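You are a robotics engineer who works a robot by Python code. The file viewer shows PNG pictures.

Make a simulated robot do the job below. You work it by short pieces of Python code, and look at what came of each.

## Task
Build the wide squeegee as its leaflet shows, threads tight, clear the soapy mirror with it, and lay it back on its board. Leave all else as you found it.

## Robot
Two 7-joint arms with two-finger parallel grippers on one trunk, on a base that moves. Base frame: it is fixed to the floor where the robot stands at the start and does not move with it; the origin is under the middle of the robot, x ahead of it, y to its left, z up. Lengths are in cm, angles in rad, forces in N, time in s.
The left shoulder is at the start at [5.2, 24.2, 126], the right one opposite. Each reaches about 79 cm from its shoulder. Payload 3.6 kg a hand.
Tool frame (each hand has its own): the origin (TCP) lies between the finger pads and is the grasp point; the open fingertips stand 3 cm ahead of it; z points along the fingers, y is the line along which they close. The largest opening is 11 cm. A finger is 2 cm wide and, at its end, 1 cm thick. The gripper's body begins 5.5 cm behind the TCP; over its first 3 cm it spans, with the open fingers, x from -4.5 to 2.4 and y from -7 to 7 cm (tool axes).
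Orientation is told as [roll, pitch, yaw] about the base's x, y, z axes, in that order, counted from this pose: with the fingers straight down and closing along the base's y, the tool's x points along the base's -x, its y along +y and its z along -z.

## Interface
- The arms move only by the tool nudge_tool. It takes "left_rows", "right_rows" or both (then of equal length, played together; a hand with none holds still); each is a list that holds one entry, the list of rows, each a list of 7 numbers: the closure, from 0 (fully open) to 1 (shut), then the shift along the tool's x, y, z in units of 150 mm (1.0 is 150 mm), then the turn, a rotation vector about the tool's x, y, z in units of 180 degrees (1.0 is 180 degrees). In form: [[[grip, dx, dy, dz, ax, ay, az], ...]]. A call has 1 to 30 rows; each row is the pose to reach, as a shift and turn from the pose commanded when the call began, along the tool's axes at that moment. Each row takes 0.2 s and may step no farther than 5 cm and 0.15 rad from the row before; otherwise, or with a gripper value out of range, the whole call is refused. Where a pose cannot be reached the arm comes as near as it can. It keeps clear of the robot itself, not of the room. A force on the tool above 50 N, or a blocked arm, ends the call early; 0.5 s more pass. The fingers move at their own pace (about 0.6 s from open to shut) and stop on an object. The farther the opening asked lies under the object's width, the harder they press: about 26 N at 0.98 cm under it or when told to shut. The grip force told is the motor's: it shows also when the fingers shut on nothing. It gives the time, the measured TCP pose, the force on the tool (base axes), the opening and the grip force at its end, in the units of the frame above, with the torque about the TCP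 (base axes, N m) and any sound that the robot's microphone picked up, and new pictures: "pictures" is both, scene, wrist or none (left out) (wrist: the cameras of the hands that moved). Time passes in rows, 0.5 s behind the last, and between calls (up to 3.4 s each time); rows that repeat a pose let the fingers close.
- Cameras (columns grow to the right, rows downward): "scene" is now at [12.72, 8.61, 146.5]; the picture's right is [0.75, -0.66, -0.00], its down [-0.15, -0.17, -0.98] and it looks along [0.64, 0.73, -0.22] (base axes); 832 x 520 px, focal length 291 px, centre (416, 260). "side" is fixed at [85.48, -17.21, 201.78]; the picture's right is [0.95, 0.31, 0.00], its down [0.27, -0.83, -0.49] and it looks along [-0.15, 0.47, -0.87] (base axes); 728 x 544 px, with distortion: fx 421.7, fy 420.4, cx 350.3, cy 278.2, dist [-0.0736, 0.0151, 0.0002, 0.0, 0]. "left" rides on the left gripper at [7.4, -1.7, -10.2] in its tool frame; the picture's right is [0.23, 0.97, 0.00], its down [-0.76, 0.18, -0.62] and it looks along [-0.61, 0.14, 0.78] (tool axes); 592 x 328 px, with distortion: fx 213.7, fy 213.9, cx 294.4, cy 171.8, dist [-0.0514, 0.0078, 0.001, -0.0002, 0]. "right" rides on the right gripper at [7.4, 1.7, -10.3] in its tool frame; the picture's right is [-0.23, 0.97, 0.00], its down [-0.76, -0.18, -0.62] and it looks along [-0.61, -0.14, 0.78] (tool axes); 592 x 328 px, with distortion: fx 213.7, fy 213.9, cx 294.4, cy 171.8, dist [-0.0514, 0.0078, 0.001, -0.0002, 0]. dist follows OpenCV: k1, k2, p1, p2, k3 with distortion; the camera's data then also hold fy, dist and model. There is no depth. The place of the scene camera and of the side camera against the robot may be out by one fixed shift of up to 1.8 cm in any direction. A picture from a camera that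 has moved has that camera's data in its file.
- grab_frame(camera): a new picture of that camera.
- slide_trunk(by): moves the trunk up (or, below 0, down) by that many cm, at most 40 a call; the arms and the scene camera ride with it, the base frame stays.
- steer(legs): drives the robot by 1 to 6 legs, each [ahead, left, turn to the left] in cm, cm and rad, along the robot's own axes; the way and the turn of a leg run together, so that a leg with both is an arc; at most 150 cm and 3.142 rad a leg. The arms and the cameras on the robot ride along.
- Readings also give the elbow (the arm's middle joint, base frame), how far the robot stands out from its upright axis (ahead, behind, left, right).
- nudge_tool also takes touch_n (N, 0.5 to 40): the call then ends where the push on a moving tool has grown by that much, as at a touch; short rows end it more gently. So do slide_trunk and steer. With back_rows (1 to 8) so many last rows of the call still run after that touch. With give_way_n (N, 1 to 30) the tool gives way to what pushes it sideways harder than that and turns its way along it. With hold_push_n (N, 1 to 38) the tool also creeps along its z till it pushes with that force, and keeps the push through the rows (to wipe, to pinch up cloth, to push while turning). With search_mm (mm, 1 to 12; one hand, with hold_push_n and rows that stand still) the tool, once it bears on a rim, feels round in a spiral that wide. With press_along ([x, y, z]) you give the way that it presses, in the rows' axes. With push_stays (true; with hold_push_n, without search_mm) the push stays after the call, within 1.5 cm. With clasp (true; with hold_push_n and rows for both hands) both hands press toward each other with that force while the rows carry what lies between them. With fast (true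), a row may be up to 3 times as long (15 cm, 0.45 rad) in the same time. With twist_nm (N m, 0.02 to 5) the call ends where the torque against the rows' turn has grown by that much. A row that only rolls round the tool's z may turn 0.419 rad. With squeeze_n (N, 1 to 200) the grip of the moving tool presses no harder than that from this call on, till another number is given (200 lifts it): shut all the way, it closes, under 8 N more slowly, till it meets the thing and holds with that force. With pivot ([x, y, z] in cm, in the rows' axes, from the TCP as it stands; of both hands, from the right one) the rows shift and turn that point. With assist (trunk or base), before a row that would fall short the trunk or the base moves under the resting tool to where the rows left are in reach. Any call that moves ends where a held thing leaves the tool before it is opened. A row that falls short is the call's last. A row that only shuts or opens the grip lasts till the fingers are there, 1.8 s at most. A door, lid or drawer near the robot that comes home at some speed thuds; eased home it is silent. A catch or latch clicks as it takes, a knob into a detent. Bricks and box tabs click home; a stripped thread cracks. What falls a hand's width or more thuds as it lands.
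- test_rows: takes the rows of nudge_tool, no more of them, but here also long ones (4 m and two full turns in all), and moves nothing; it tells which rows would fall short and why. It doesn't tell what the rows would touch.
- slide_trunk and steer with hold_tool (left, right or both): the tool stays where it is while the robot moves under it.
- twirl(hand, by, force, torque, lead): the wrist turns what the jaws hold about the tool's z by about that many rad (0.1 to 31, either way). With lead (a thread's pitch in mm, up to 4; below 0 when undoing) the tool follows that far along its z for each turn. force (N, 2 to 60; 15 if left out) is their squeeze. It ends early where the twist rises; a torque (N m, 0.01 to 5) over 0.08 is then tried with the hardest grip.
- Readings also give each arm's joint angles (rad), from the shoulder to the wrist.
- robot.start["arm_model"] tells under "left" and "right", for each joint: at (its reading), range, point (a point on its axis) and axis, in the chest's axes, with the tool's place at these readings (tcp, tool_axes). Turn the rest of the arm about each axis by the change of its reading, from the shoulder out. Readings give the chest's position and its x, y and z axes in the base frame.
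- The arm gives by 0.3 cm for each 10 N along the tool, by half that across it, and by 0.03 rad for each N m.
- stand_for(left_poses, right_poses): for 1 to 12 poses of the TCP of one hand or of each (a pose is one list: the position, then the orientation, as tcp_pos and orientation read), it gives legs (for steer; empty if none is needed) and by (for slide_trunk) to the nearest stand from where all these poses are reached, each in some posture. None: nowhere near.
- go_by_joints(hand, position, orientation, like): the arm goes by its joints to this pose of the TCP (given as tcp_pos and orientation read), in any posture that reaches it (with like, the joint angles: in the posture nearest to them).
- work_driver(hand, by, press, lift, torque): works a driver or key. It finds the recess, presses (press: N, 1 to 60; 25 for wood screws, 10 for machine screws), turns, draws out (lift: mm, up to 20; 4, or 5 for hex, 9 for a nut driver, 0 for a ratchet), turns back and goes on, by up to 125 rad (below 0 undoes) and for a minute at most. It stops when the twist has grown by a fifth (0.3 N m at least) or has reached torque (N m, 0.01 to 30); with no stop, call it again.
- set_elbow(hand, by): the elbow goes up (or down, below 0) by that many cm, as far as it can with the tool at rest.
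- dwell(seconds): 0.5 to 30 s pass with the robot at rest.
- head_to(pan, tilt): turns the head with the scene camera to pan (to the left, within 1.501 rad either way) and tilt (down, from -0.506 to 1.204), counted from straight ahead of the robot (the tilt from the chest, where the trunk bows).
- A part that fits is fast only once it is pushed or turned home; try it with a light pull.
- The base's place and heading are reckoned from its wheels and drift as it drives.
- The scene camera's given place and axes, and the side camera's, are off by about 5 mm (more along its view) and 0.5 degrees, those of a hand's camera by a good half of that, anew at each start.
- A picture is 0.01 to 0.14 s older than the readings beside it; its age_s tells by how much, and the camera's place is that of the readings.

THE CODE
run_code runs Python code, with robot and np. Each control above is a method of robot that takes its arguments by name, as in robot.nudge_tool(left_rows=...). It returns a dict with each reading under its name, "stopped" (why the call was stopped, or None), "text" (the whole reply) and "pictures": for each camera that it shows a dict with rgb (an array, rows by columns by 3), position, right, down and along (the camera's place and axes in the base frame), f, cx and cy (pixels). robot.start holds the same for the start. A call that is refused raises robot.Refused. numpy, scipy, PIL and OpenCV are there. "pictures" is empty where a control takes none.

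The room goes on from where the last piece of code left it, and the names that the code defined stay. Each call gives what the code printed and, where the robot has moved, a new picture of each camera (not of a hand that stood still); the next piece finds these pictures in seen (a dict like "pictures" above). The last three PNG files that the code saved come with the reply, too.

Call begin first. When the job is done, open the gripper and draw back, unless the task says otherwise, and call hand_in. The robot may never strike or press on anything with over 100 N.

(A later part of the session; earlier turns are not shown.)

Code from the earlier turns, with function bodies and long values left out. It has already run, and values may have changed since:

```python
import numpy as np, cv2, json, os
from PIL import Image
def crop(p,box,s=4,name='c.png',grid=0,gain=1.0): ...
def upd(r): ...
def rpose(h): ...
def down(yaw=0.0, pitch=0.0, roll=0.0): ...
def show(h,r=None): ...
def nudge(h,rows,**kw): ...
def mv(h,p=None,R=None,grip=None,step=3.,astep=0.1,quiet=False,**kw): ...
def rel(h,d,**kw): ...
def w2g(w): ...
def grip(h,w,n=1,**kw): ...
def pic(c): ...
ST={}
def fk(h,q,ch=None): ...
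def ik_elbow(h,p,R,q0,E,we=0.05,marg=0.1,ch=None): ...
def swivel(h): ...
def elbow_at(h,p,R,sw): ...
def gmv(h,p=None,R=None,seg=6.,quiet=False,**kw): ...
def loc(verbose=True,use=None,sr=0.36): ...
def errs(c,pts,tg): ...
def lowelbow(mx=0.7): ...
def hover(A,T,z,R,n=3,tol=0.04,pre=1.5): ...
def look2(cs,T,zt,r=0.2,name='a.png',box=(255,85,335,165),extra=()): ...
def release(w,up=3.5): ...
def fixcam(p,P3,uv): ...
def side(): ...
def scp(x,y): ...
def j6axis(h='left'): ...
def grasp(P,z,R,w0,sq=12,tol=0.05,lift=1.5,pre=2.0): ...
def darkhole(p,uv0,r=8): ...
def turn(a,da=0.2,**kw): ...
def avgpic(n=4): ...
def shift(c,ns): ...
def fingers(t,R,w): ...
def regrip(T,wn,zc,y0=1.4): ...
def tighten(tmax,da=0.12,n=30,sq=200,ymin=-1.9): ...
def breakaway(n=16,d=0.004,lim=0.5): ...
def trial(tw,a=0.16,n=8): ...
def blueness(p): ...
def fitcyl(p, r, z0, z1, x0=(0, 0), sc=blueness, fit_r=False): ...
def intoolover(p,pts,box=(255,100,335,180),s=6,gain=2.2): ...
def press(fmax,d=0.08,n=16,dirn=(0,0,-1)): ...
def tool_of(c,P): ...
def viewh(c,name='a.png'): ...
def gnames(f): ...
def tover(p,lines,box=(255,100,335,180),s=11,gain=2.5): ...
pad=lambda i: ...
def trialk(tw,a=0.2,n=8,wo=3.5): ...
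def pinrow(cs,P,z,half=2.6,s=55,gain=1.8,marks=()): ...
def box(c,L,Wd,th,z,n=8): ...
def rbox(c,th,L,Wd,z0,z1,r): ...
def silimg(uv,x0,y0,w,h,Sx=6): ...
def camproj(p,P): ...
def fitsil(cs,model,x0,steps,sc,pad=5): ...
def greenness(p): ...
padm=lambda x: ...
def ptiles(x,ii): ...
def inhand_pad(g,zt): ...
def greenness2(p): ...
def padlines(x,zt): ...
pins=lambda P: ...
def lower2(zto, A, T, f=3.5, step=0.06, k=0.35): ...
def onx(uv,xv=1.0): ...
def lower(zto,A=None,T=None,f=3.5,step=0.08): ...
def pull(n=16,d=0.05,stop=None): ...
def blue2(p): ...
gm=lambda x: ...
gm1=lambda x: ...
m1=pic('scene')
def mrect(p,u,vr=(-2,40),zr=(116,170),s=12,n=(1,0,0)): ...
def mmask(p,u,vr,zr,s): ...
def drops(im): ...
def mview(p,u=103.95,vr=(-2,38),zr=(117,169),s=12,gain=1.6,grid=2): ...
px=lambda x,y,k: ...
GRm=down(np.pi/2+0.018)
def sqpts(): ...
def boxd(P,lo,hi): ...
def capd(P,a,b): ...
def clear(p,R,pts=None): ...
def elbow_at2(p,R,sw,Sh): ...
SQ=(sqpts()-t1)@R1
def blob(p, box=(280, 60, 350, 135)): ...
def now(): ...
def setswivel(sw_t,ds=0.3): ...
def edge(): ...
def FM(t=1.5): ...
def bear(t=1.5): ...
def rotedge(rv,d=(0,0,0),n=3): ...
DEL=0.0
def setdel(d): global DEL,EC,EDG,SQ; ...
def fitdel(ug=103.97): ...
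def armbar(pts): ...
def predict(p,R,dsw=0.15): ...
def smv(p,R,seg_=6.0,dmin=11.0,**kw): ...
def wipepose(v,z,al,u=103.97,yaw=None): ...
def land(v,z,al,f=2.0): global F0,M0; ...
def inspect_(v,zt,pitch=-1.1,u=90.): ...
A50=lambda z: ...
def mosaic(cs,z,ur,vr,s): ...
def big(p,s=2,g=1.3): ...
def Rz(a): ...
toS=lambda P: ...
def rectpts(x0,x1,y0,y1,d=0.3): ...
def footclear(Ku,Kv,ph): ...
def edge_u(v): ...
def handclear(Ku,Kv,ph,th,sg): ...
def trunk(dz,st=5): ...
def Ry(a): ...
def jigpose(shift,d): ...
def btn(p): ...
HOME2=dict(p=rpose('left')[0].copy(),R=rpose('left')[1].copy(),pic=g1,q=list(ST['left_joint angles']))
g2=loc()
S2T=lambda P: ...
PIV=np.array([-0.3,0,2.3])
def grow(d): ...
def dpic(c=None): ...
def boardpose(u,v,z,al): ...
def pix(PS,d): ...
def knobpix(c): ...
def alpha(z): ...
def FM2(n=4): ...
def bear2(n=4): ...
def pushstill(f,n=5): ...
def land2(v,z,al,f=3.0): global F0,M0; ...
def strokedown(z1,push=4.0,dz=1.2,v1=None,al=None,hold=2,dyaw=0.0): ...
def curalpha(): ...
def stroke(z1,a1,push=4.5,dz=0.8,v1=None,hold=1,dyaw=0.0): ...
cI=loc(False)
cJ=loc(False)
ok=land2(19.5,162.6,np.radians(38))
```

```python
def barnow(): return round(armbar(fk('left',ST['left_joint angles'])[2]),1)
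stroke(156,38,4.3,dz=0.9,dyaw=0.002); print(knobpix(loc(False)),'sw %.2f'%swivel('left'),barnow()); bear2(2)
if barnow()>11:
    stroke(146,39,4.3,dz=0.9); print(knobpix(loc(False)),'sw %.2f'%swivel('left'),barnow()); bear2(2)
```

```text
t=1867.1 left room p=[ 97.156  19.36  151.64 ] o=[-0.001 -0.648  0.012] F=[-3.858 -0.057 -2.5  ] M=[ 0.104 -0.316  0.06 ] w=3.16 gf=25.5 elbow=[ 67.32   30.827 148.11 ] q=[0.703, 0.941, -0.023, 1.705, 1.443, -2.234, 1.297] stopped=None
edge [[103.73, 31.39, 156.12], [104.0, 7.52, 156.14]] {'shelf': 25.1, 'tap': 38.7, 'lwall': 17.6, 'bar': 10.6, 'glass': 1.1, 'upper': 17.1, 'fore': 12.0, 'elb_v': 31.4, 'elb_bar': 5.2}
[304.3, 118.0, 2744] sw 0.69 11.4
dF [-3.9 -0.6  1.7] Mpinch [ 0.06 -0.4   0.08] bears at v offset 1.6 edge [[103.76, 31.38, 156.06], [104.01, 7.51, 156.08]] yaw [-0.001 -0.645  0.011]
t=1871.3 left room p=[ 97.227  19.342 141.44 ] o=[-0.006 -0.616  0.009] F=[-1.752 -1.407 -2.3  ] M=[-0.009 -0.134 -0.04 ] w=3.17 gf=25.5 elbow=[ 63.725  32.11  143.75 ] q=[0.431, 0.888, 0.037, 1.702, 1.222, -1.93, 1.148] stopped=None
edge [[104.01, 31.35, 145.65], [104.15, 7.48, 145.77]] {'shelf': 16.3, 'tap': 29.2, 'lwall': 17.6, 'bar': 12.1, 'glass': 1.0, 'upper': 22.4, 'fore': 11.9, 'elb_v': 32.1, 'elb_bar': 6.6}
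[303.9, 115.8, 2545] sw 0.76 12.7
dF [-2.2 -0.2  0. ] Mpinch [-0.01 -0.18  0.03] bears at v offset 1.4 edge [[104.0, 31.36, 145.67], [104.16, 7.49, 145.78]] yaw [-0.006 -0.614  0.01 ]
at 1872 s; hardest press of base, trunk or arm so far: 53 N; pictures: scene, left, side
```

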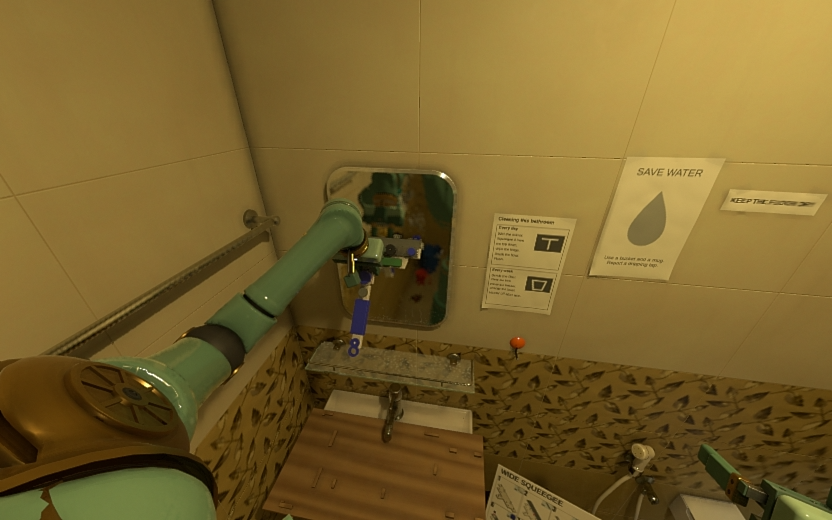

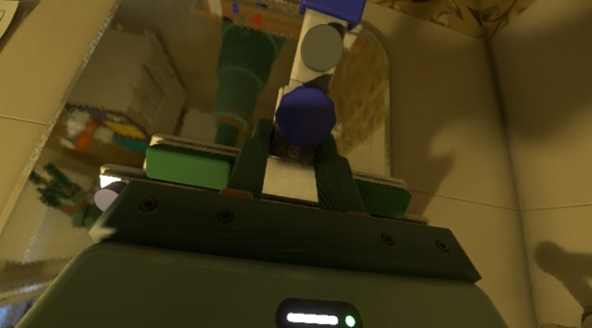

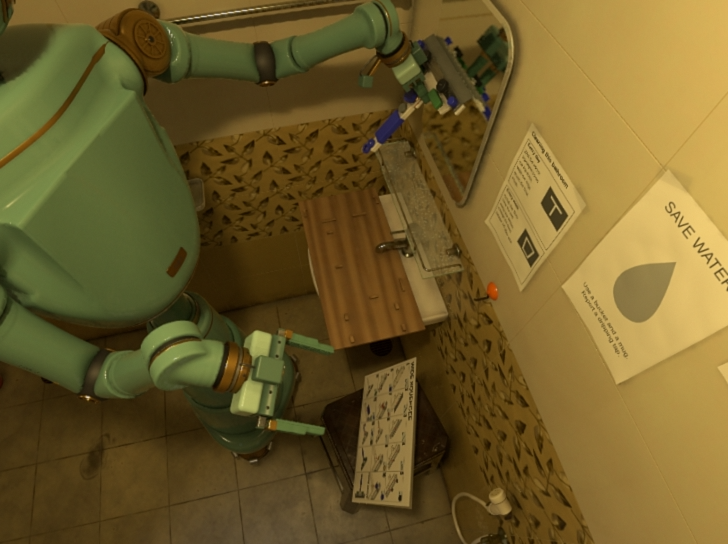

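```python
fitdel(103.87); print(np.degrees(curalpha()))
stroke(126,41,4.3,dz=0.9); print(knobpix(loc(False)),'sw %.2f'%swivel('left'),barnow()); bear2(2)
fitdel(103.9); print(np.degrees(curalpha()),now()); cN=loc(False)
rel('left',(-3,0,1.5),step=0.5); print(now())
Image.fromarray(np.vstack([crop(x,(90,0,450,230),4,None,gain=2.0,grid=20) for x in (g2,cN)])).save('a.png')
```

```text
tipped in hand 0.305
37.36873981029557
t=1877.9 left room p=[ 97.377  19.301 122.04 ] o=[-0.009 -0.549  0.011] F=[-0.539  0.663 -3.8  ] M=[-0.025 -0.043  0.05 ] w=3.17 gf=25.5 elbow=[ 60.298  29.9   138.45 ] q=[0.265, 0.726, -0.066, 1.37, 0.86, -1.354, 0.871] stopped=None
edge [[104.23, 31.32, 125.94], [104.38, 7.45, 126.12]] {'shelf': 3.4, 'tap': 12.3, 'lwall': 17.7, 'bar': 23.3, 'glass': 0.8, 'upper': 32.8, 'fore': 11.6, 'elb_v': 29.8, 'elb_bar': 11.7}
[300.7, 111.2, 2004] sw 0.82 17.3
dF [-2.5  0.  -0.7] Mpinch [ 0.05 -0.13  0.03] bears at v offset 1.2 edge [[104.23, 31.31, 125.94], [104.38, 7.44, 126.12]] yaw [-0.009 -0.547  0.011]
tipped in hand 0.372
37.31922575999976 {'shelf': 2.6, 'tap': 11.0, 'lwall': 17.7, 'bar': 23.3, 'glass': 1.1, 'upper': 33.4, 'fore': 11.3, 'elb_v': 29.8, 'elb_bar': 11.6}
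t=1880.7 left room p=[ 94.343  19.444 123.62 ] o=[-0.009 -0.547  0.011] F=[-0.116 -0.396 -2.8  ] M=[-0.004  0.014  0.02 ] w=3.17 gf=25.0 elbow=[ 58.268  31.796 138.19 ] q=[0.143, 0.759, -0.009, 1.562, 0.901, -1.454, 0.977] stopped=None
{'shelf': 6.0, 'tap': 14.1, 'lwall': 17.5, 'bar': 22.1, 'glass': 4.1, 'upper': 31.9, 'fore': 11.2, 'elb_v': 32.0, 'elb_bar': 10.3}
at 1881 s; hardest press of base, trunk or arm so far: 53 N; pictures: scene, left, side, a.png
```

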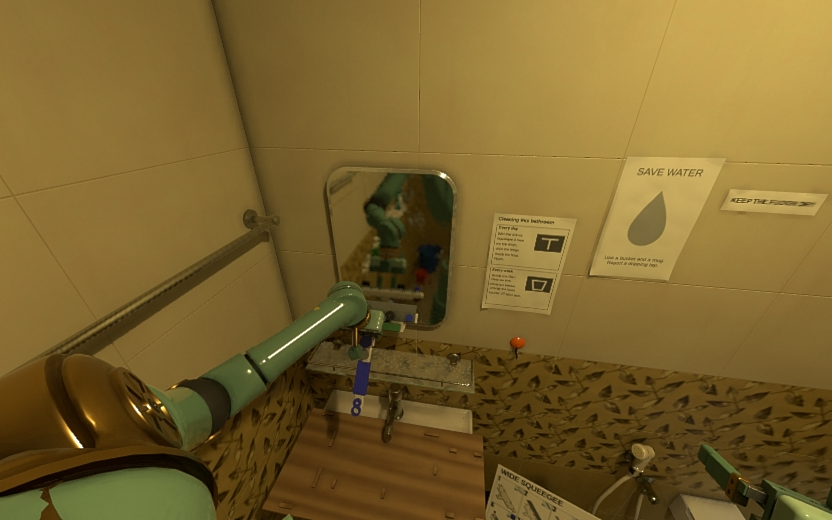

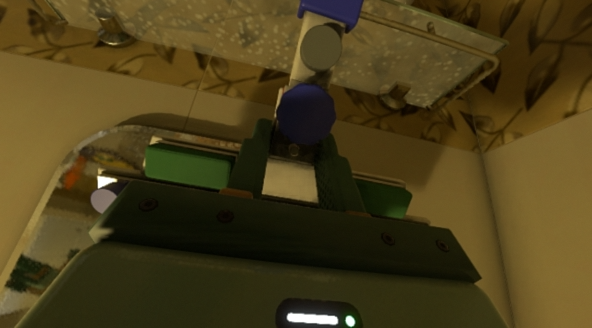

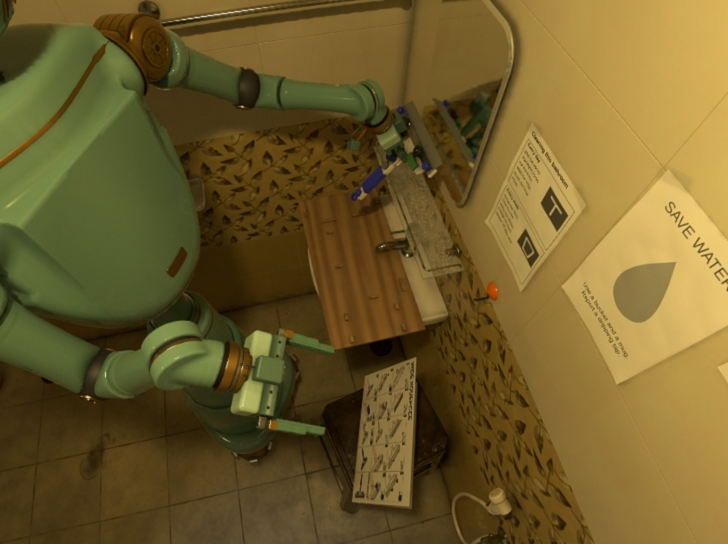

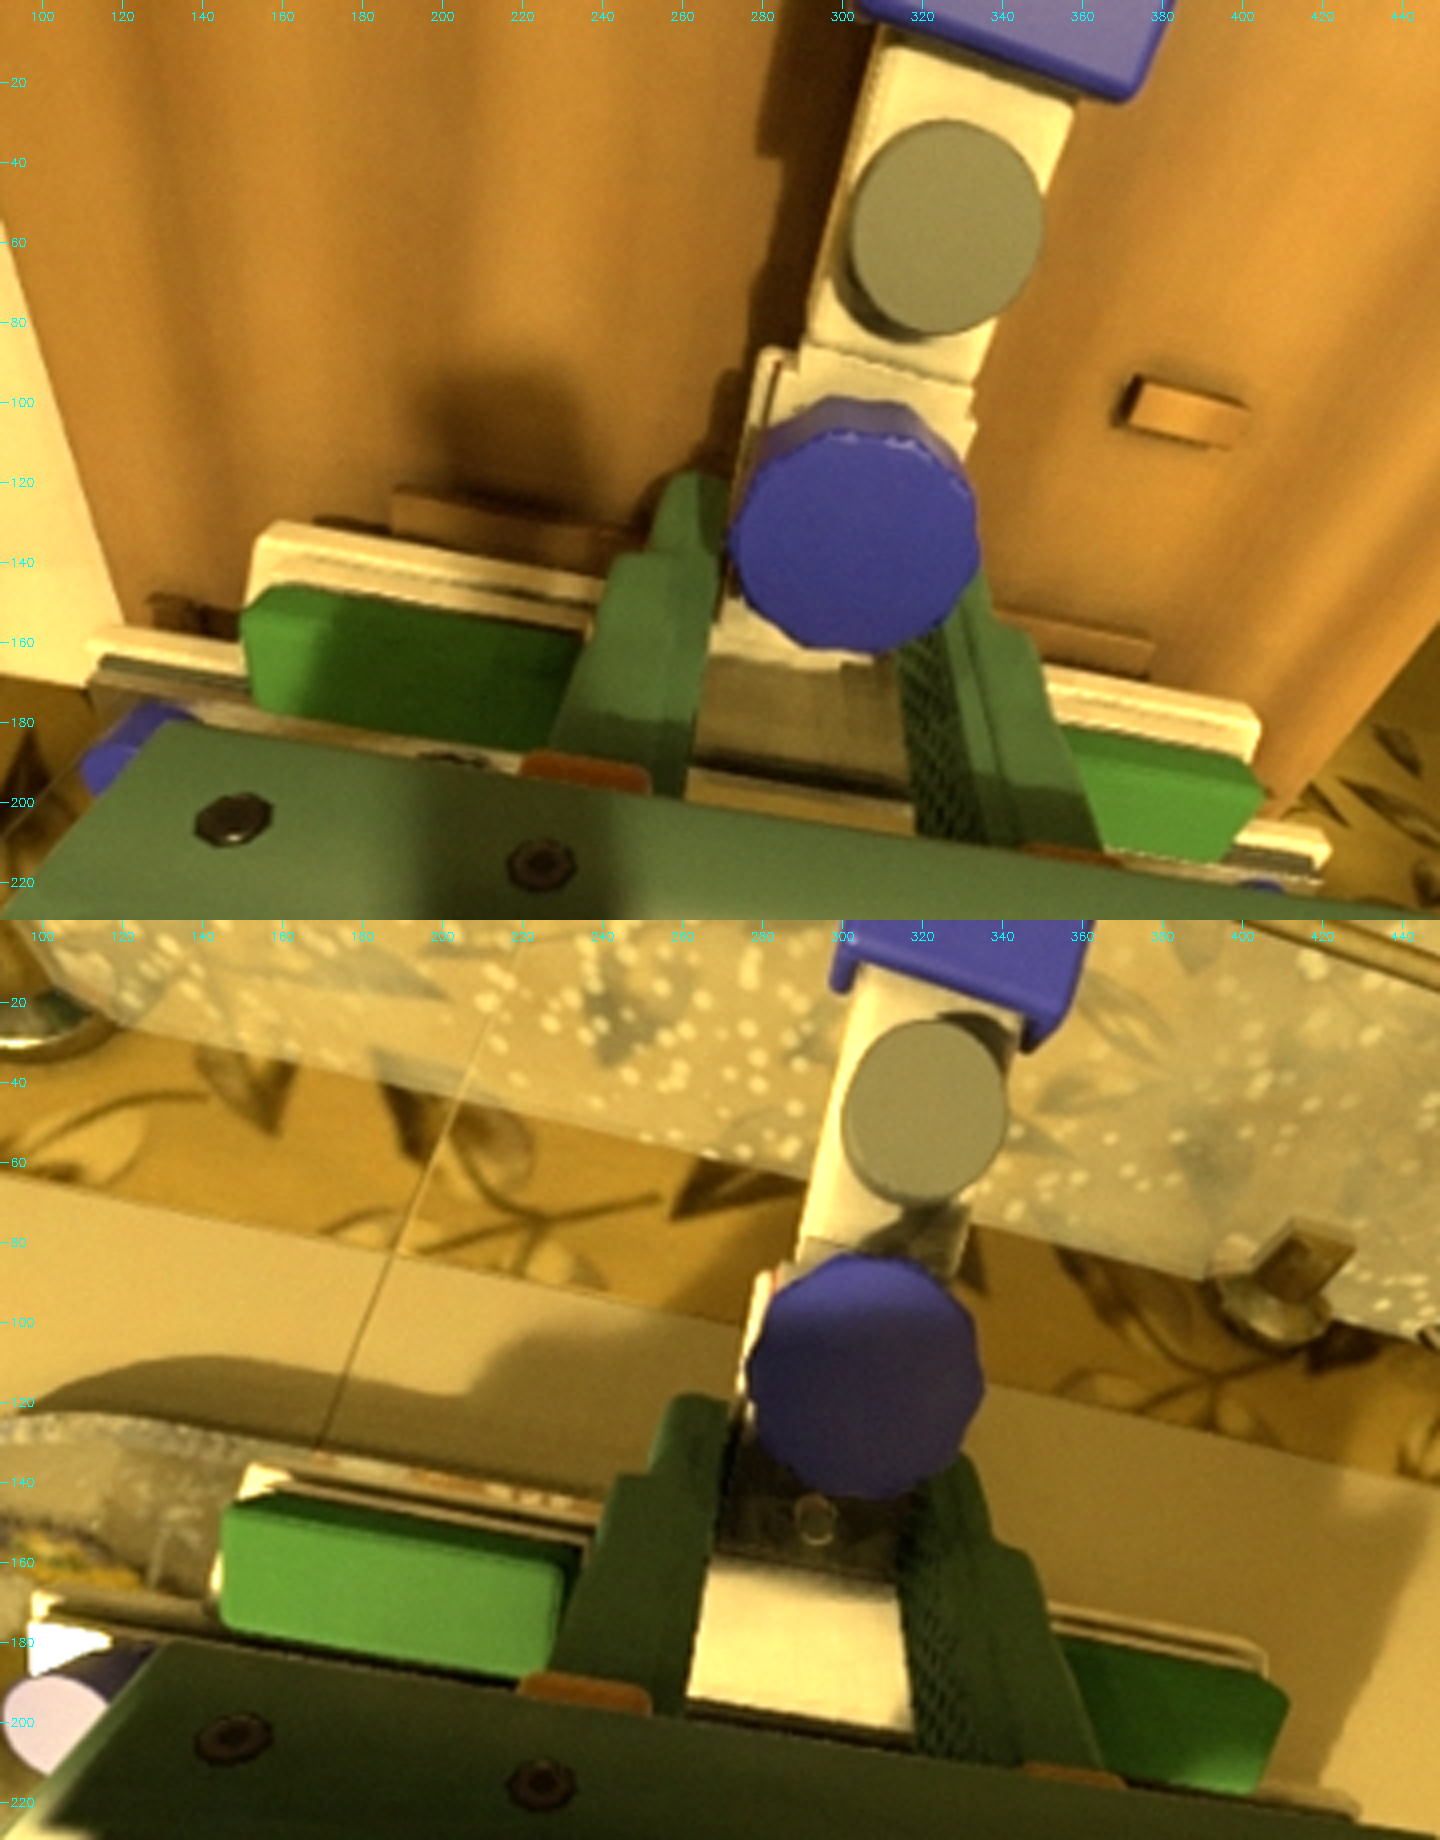

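```python
smv((88,14,131),down(0,-0.4)); print(now())
cK=loc(False)
smv((80,7,128),down(0.2,-0.05)); print(now())
smv((73.5,2,125),down(0.6,0.1)); print(now(),[elbow_at('left',*rpose('left'),s).round(1).tolist() for s in (1.0,1.5)])
upd(robot.head_to(pan=0.7,tilt=0.55)); sK=pic('scene')
Image.fromarray(np.hstack([mview(p,vr=(-2,34),zr=(117,166),s=18,gain=2) for p in (m1,sK)])).save('b.png')
```

```text
t=1883.3 left room p=[ 87.939  13.994 130.98 ] o=[ 0.002 -0.395 -0.008] F=[ 0.259 -0.152 -4.   ] M=[0.027 0.065 0.   ] w=3.16 gf=25.1 elbow=[ 59.828  31.392 138.85 ] q=[0.211, 0.775, -0.033, 1.887, 1.278, -2.075, 1.407] stopped=None
   swivel 0.81 bar 15.8
{'shelf': 17.4, 'tap': 26.7, 'lwall': 23.0, 'bar': 22.9, 'glass': 10.2, 'upper': 22.7, 'fore': 11.3, 'elb_v': 31.5, 'elb_bar': 10.0}
t=1886.0 left room p=[ 80.113   6.769 127.97 ] o=[ 0.006 -0.045  0.209] F=[ 0.131  0.619 -4.2  ] M=[-0.029 -0.029 -0.01 ] w=3.16 gf=24.9 elbow=[ 62.025  28.377 139.25 ] q=[0.368, 0.738, -0.332, 1.871, 1.745, -2.438, 2.121] stopped=None
   swivel 0.85 bar 17.8
{'shelf': 19.4, 'tap': 32.8, 'lwall': 29.3, 'bar': 30.4, 'glass': 15.4, 'upper': 15.0, 'fore': 10.4, 'elb_v': 28.6, 'elb_bar': 12.1}
t=1888.2 left room p=[ 73.493   2.117 125.15 ] o=[0.    0.103 0.605] F=[-0.473  0.973 -2.8  ] M=[ 0.011 -0.041  0.   ] w=3.16 gf=25.3 elbow=[ 60.636  27.43  137.28 ] q=[0.319, 0.681, -0.435, 1.943, 1.77, -2.36, 2.628] stopped=None
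   swivel 0.84 bar 19.2
{'shelf': 17.5, 'tap': 33.4, 'lwall': 33.1, 'bar': 34.8, 'glass': 18.6, 'upper': 11.8, 'fore': 7.9, 'elb_v': 27.5, 'elb_bar': 14.0} [[62.9, 29.0, 140.1], [68.4, 30.6, 149.9]]
at 1889 s; hardest press of base, trunk or arm so far: 53 N; pictures: scene, left, side, b.png
```

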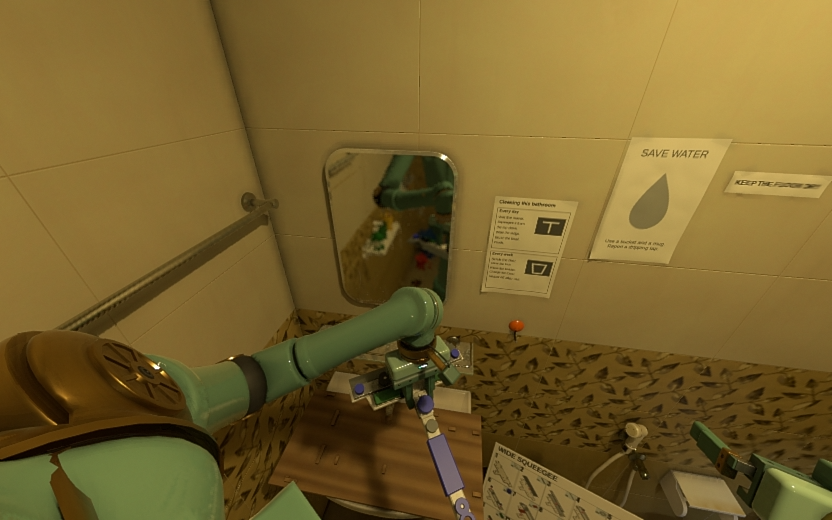

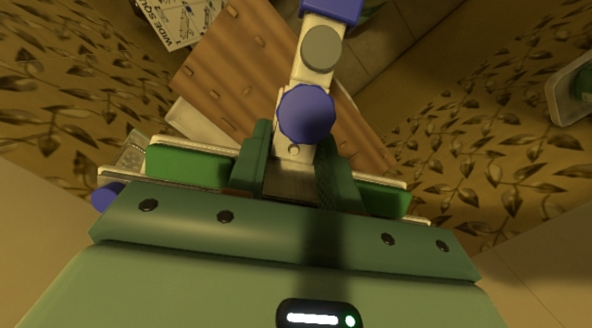

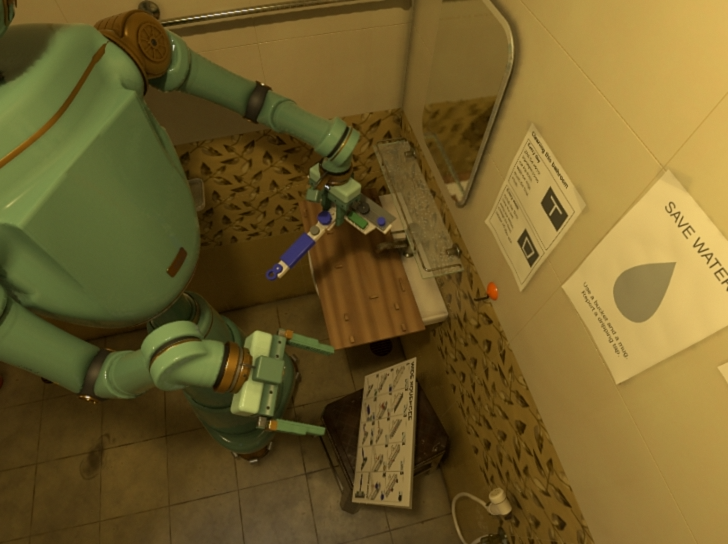

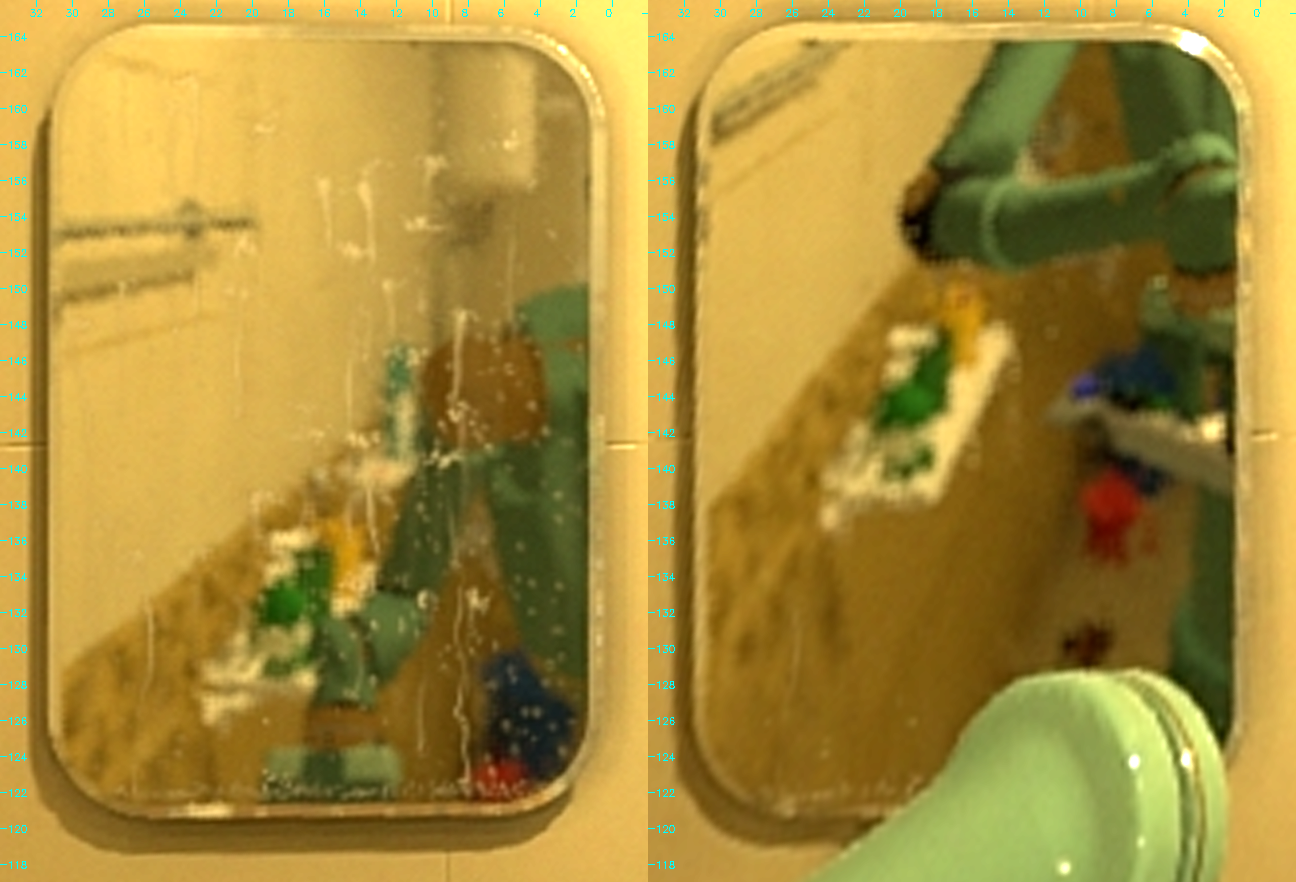

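```python
upd(robot.head_to(pan=0.55,tilt=1.05))
trunk(-27.5,5); lowelbow(0.9); show('left')
smv((75,20,97),down(0.6,0.2)); print(now())
def restpose(shift,d):
    R=HOME2['R']@Ry(d-0.025); return HOME2['p']+HOME2['R']@PIV+np.array(shift,float)-R@PIV,R
p,R=restpose((-3,0,8),DEL); smv(p,R); print(now())
p,R=restpose((0.1,-0.2,3.0),DEL); smv(p,R); print(now())
c=loc(); p,R=rpose('left'); P=p+SQ@R.T; print('lowest',P[:,2].min(),'edge',edge().round(2),'handle end',P[-1].round(2),knobpix(c))
```

```text
[ 73.6   2.2 120.6] chest 155.75 sw 1.35  {'shelf': 13.4, 'tap': 29.2, 'lwall': 33.0, 'bar': 36.9, 'glass': 18.5, 'upper': 18.5, 'fore': 11.3, 'elb_v': 31.0, 'elb_bar': 8.3}
[ 73.5   2.1 116. ] chest 151.37 sw 1.46  {'shelf': 9.9, 'tap': 25.4, 'lwall': 33.1, 'bar': 39.5, 'glass': 18.6, 'upper': 20.2, 'fore': 11.3, 'elb_v': 30.8, 'elb_bar': 9.9}
[ 73.6   2.1 111.3] chest 146.69 sw 1.50  {'shelf': 7.3, 'tap': 21.6, 'lwall': 33.1, 'bar': 42.5, 'glass': 18.5, 'upper': 20.8, 'fore': 11.4, 'elb_v': 30.8, 'elb_bar': 12.7}
[ 73.6   2.1 106.8] chest 142.05 sw 1.51  {'shelf': 6.2, 'tap': 18.5, 'lwall': 33.1, 'bar': 45.6, 'glass': 18.5, 'upper': 21.0, 'fore': 11.4, 'elb_v': 30.8, 'elb_bar': 16.1}
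[ 73.7   2.2 102.1] chest 137.39 sw 1.51  {'shelf': 7.1, 'tap': 15.8, 'lwall': 33.0, 'bar': 49.0, 'glass': 18.4, 'upper': 21.1, 'fore': 11.6, 'elb_v': 30.9, 'elb_bar': 20.0}
[73.6  2.2 97.7] chest 133.0 sw 1.51  {'shelf': 10.0, 'tap': 13.6, 'lwall': 33.0, 'bar': 52.5, 'glass': 18.5, 'upper': 21.1, 'fore': 11.5, 'elb_v': 31.1, 'elb_bar': 24.0}
t=1914.4 left room p=[73.597  2.196 97.67 ] o=[-0.004  0.103  0.604] F=[-0.512 -0.28  -2.5  ] M=[ 0.026 -0.015 -0.01 ] w=3.16 gf=25.6 elbow=[ 59.45   25.841 107.72 ] q=[0.264, 0.59, -0.29, 2.012, 1.833, -2.569, 2.717] stopped=None
t=1919.0 left room p=[75.069 19.959 96.93 ] o=[0.002 0.197 0.598] F=[ 0.411  0.107 -3.6  ] M=[ 0.024 -0.037 -0.01 ] w=3.16 gf=25.5 elbow=[ 53.321  36.27  111.18 ] q=[-0.178, 0.787, 0.276, 1.939, 1.916, -2.367, 2.131] stopped=None
   swivel 0.94 bar 31.8
{'shelf': 8.5, 'tap': 4.6, 'lwall': 15.3, 'bar': 45.0, 'glass': 17.2, 'upper': 15.0, 'fore': 10.4, 'elb_v': 36.3, 'elb_bar': 33.5}
t=1924.2 left room p=[78.411 30.529 93.98 ] o=[-0.009  0.347  1.584] F=[ 0.113 -0.994 -2.8  ] M=[0.063 0.009 0.01 ] w=3.16 gf=24.9 elbow=[ 49.896  33.688 107.93 ] q=[-0.195, 0.576, 0.735, 1.634, 1.763, -2.241, 2.414] stopped=None
   swivel 0.67 bar 32.5
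{'shelf': 7.7, 'tap': 8.9, 'lwall': 10.5, 'bar': 45.2, 'glass': 13.3, 'upper': 14.1, 'fore': 9.5, 'elb_v': 33.8, 'elb_bar': 37.4}
t=1925.5 left room p=[81.751 30.078 89.01 ] o=[-0.004  0.348  1.594] F=[-0.482  0.166 -2.5  ] M=[ 0.045 -0.003  0.01 ] w=3.16 gf=25.2 elbow=[ 53.033  30.517 106.88 ] q=[-0.017, 0.538, 0.677, 1.375, 1.527, -2.107, 2.19] stopped=None
   swivel 0.54 bar 32.5
{'shelf': 6.0, 'tap': 5.0, 'lwall': 10.9, 'bar': 49.9, 'glass': 10.0, 'upper': 16.6, 'fore': 11.3, 'elb_v': 30.6, 'elb_bar': 39.2}
loc (reading only) [81.751 30.078 89.01 ] [-0.004  0.348  1.594]
lowest 85.70813073252518 edge [[69.63 37.25 86.58]
 [93.5  37.84 86.67]] handle end [83.07  7.9  88.2 ] [305.4, 114.5, 2740]
at 1926 s; hardest press of base, trunk or arm so far: 53 N; pictures: scene, right, left, side
```

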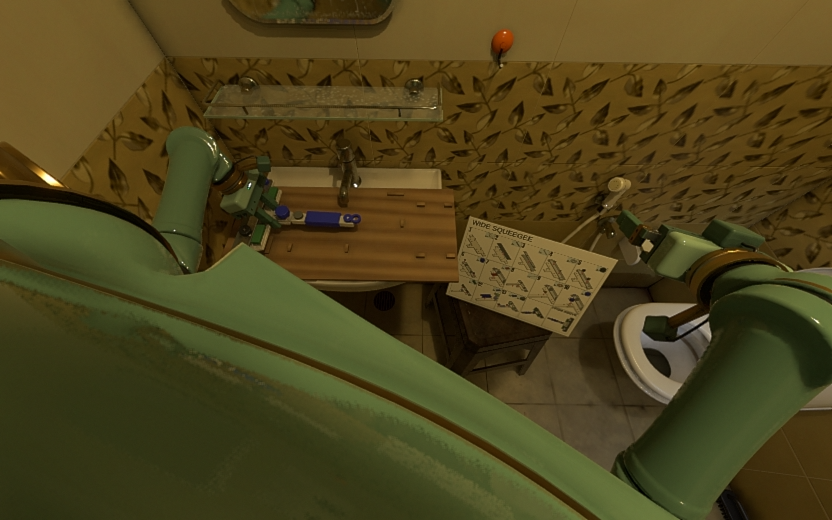

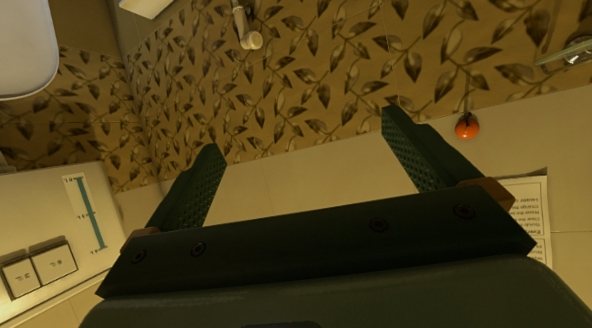

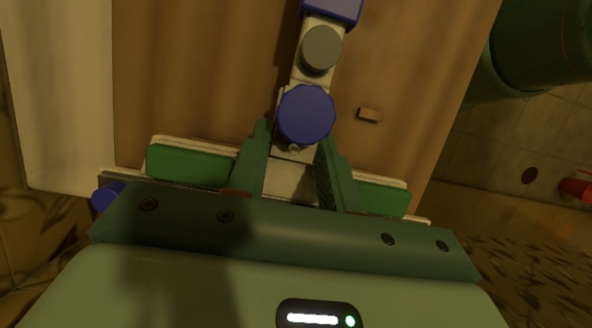

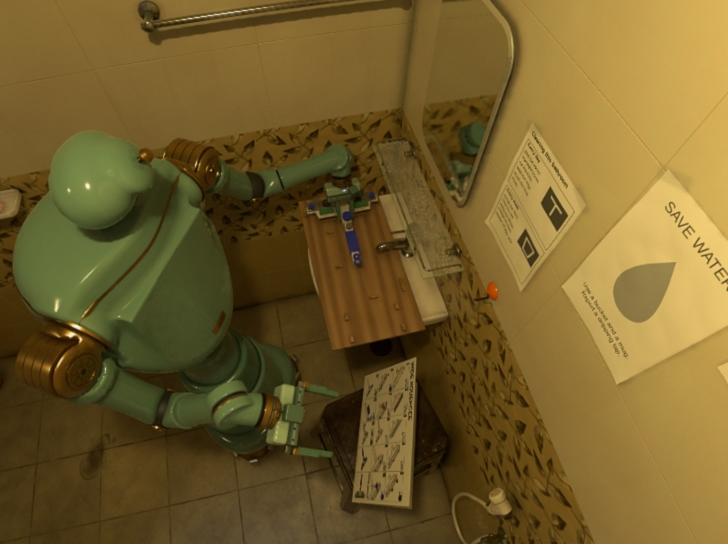

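```python
p,R=restpose((0.1,-0.2,0.9),DEL); mv('left',p,R,step=0.3,touch_n=4)
F0,M0=FM2(3)
r=rel('left',(0,0,-1.3),step=0.05,touch_n=3.5)
F,M=FM2(3); p,R=rpose('left'); print('dF',(F-F0).round(1),'dM',(M-M0).round(2),'pivot lift',(p+R@PIV-HOME2['p']-HOME2['R']@PIV).round(2))
c=loc(); Image.fromarray(big(c,2.5,1.6)).save('a.png')
```

```text
t=1927.5 left room p=[81.399 30.308 86.82 ] o=[0.006 0.348 1.585] F=[ 0.193 -0.461 -3.2  ] M=[ 0.031 -0.007 -0.02 ] w=3.16 gf=25.3 elbow=[ 53.104  30.162 106.55 ] q=[0.0, 0.529, 0.668, 1.293, 1.466, -2.04, 2.096] stopped=None
t=1933.0 left room p=[81.614 30.298 86.05 ] o=[0.006 0.345 1.588] F=[ 0.187  0.122 -1.5  ] M=[ 0.048 -0.017  0.02 ] w=3.16 gf=24.5 elbow=[ 53.463  29.906 106.67 ] q=[0.009, 0.525, 0.663, 1.265, 1.442, -2.011, 2.065] stopped=stopped in row 17 (left hand): the force on the tool changed by as much as was asked; the commanded pose now lies on the row's line, as far along as the tool got
   >> stopped in row 17 (left hand): the force on the tool changed by as much as was asked; the commanded pose now lies on the row's line, as far along as the tool got
dF [ 0.6 -0.3  1.2] dM [ 0.02 -0.02 -0.01] pivot lift [ 0.08 -0.13  0.1 ]
loc (reading only) [81.614 30.298 86.05 ] [0.006 0.345 1.589]
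at 1934 s; hardest press of base, trunk or arm so far: 53 N; pictures: scene, left, side, a.png
```

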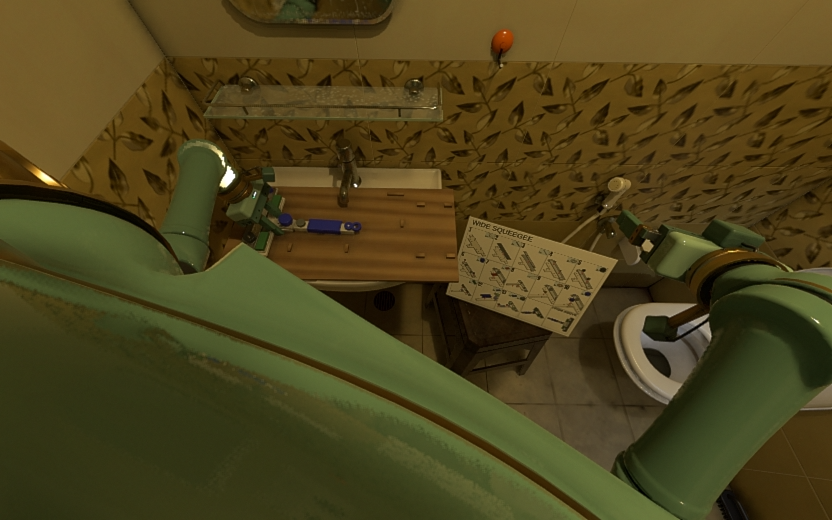

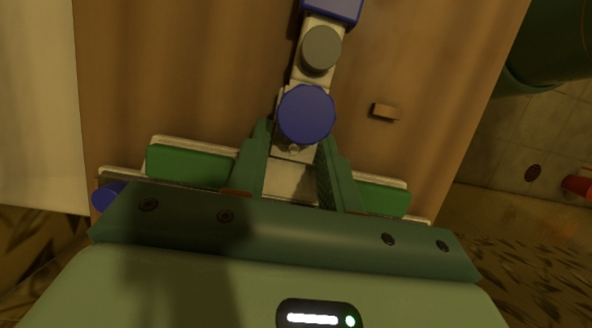

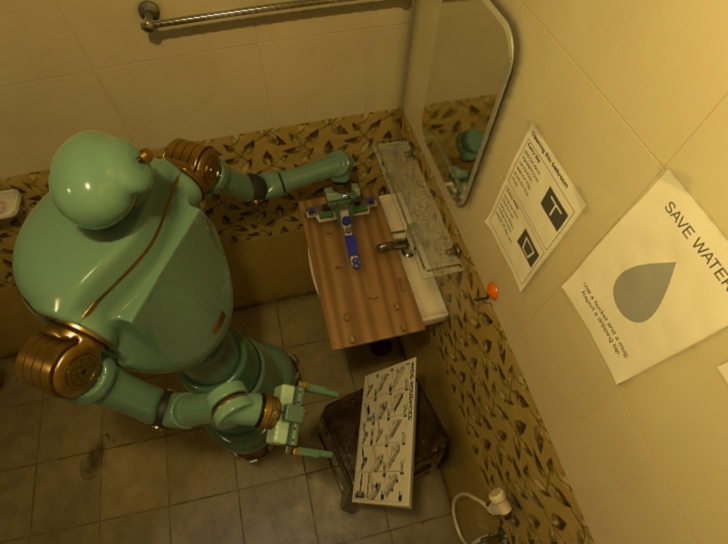

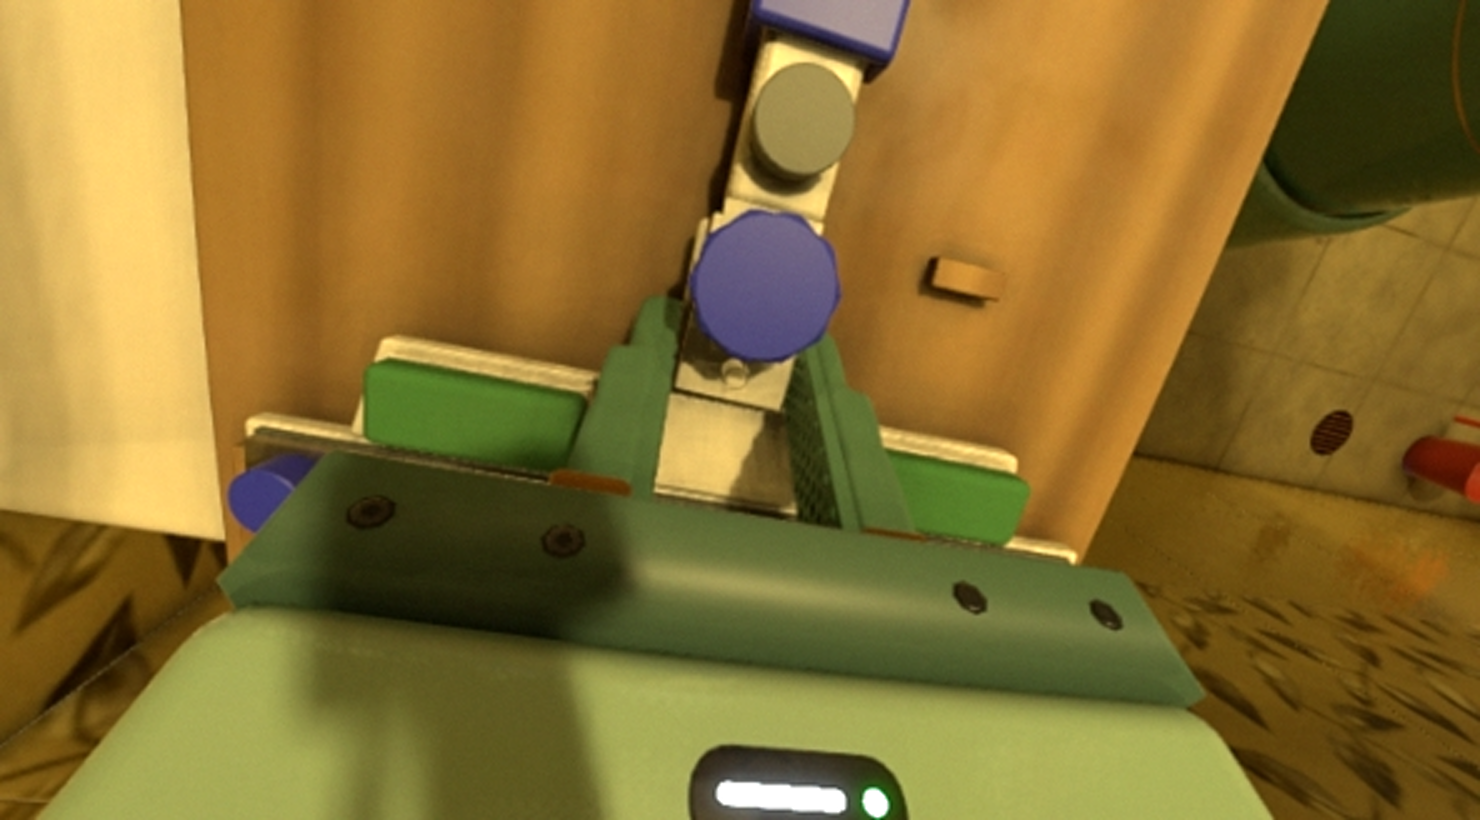

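```python
nudge('left',[[w2g(3.58),0,0,0,0,0,0]]*5); show('left'); print(FM2(2))
rel('left',(0,-0.7,0.4),step=0.15,touch_n=5)
p,R=rpose('left'); tip=p+R@np.array([0,0,3.1]); 
mv('left',tip+np.array([0,0,3.1+0.3]),GRm,step=0.4,astep=0.05,touch_n=5)
grip('left',4.6); rel('left',(0,0,5.5),step=0.8,touch_n=6)
c1=loc(); 
gmv('left',(78,24,93),down(0.0),grip=0); c2=loc()
Image.fromarray(np.vstack([big(c1,2.2,1.6),big(c2,2.2,1.6)])).save('a.png')
```

```text
t=1935.8 left room p=[81.58 30.26 86.05] o=[0.006 0.345 1.589] F=[ 0.553 -0.44   0.2  ] M=[-0.001 -0.022 -0.02 ] w=3.53 gf=0.1 elbow=[ 53.383  29.987 106.94 ] q=[0.007, 0.525, 0.663, 1.267, 1.443, -2.011, 2.066] stopped=None
   >> heard: pop, pop
(array([-0.37 ,  0.159, -0.4  ]), array([-0.001, -0.022, -0.01 ]))
t=1938.4 left room p=[81.525 29.632 86.46 ] o=[0.006 0.345 1.589] F=[ 0.396 -0.116  0.7  ] M=[-0.027 -0.007 -0.01 ] w=3.53 gf=0.1 elbow=[ 53.544  29.985 106.36 ] q=[0.005, 0.518, 0.653, 1.297, 1.452, -2.025, 2.1] stopped=None
t=1940.2 left room p=[81.638 28.499 87.05 ] o=[-0.003 -0.002  1.586] F=[-0.16  -1.065 -0.4  ] M=[0.01  0.017 0.03 ] w=3.53 gf=0.1 elbow=[ 52.365  29.297 105.64 ] q=[-0.017, 0.496, 0.476, 1.504, 1.161, -2.051, 2.344] stopped=None
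t=1941.1 left room p=[81.615 28.501 87.07 ] o=[-0.003 -0.002  1.586] F=[-0.265  0.735  0.4  ] M=[-0.005 -0.009  0.01 ] w=4.65 gf=0.0 elbow=[ 52.365  29.297 105.64 ] q=[-0.017, 0.496, 0.476, 1.506, 1.161, -2.053, 2.344] stopped=None
t=1943.7 left room p=[81.417 28.617 92.59 ] o=[-0.003 -0.002  1.586] F=[ 0.173 -0.101  0.   ] M=[-0.005 -0.009  0.02 ] w=4.65 gf=0.1 elbow=[ 52.866  30.093 106.35 ] q=[-0.023, 0.532, 0.525, 1.656, 1.365, -2.318, 2.545] stopped=None
loc (reading only) [81.417 28.617 92.59 ] [-0.003 -0.002  1.586]
t=1947.5 left room p=[78.15  23.971 92.77 ] o=[ 0.    -0.005  0.003] F=[0.238 0.208 0.2  ] M=[0.01  0.017 0.02 ] w=10.98 gf=0.0 elbow=[ 50.636  32.756 107.63 ] q=[-0.159, 0.597, 0.377, 1.848, 1.461, -2.258, 1.192] stopped=None
loc (reading only) [78.15  23.971 92.77 ] [ 0.    -0.005  0.003]
at 1948 s; hardest press of base, trunk or arm so far: 53 N; pictures: scene, left, side, a.png
```

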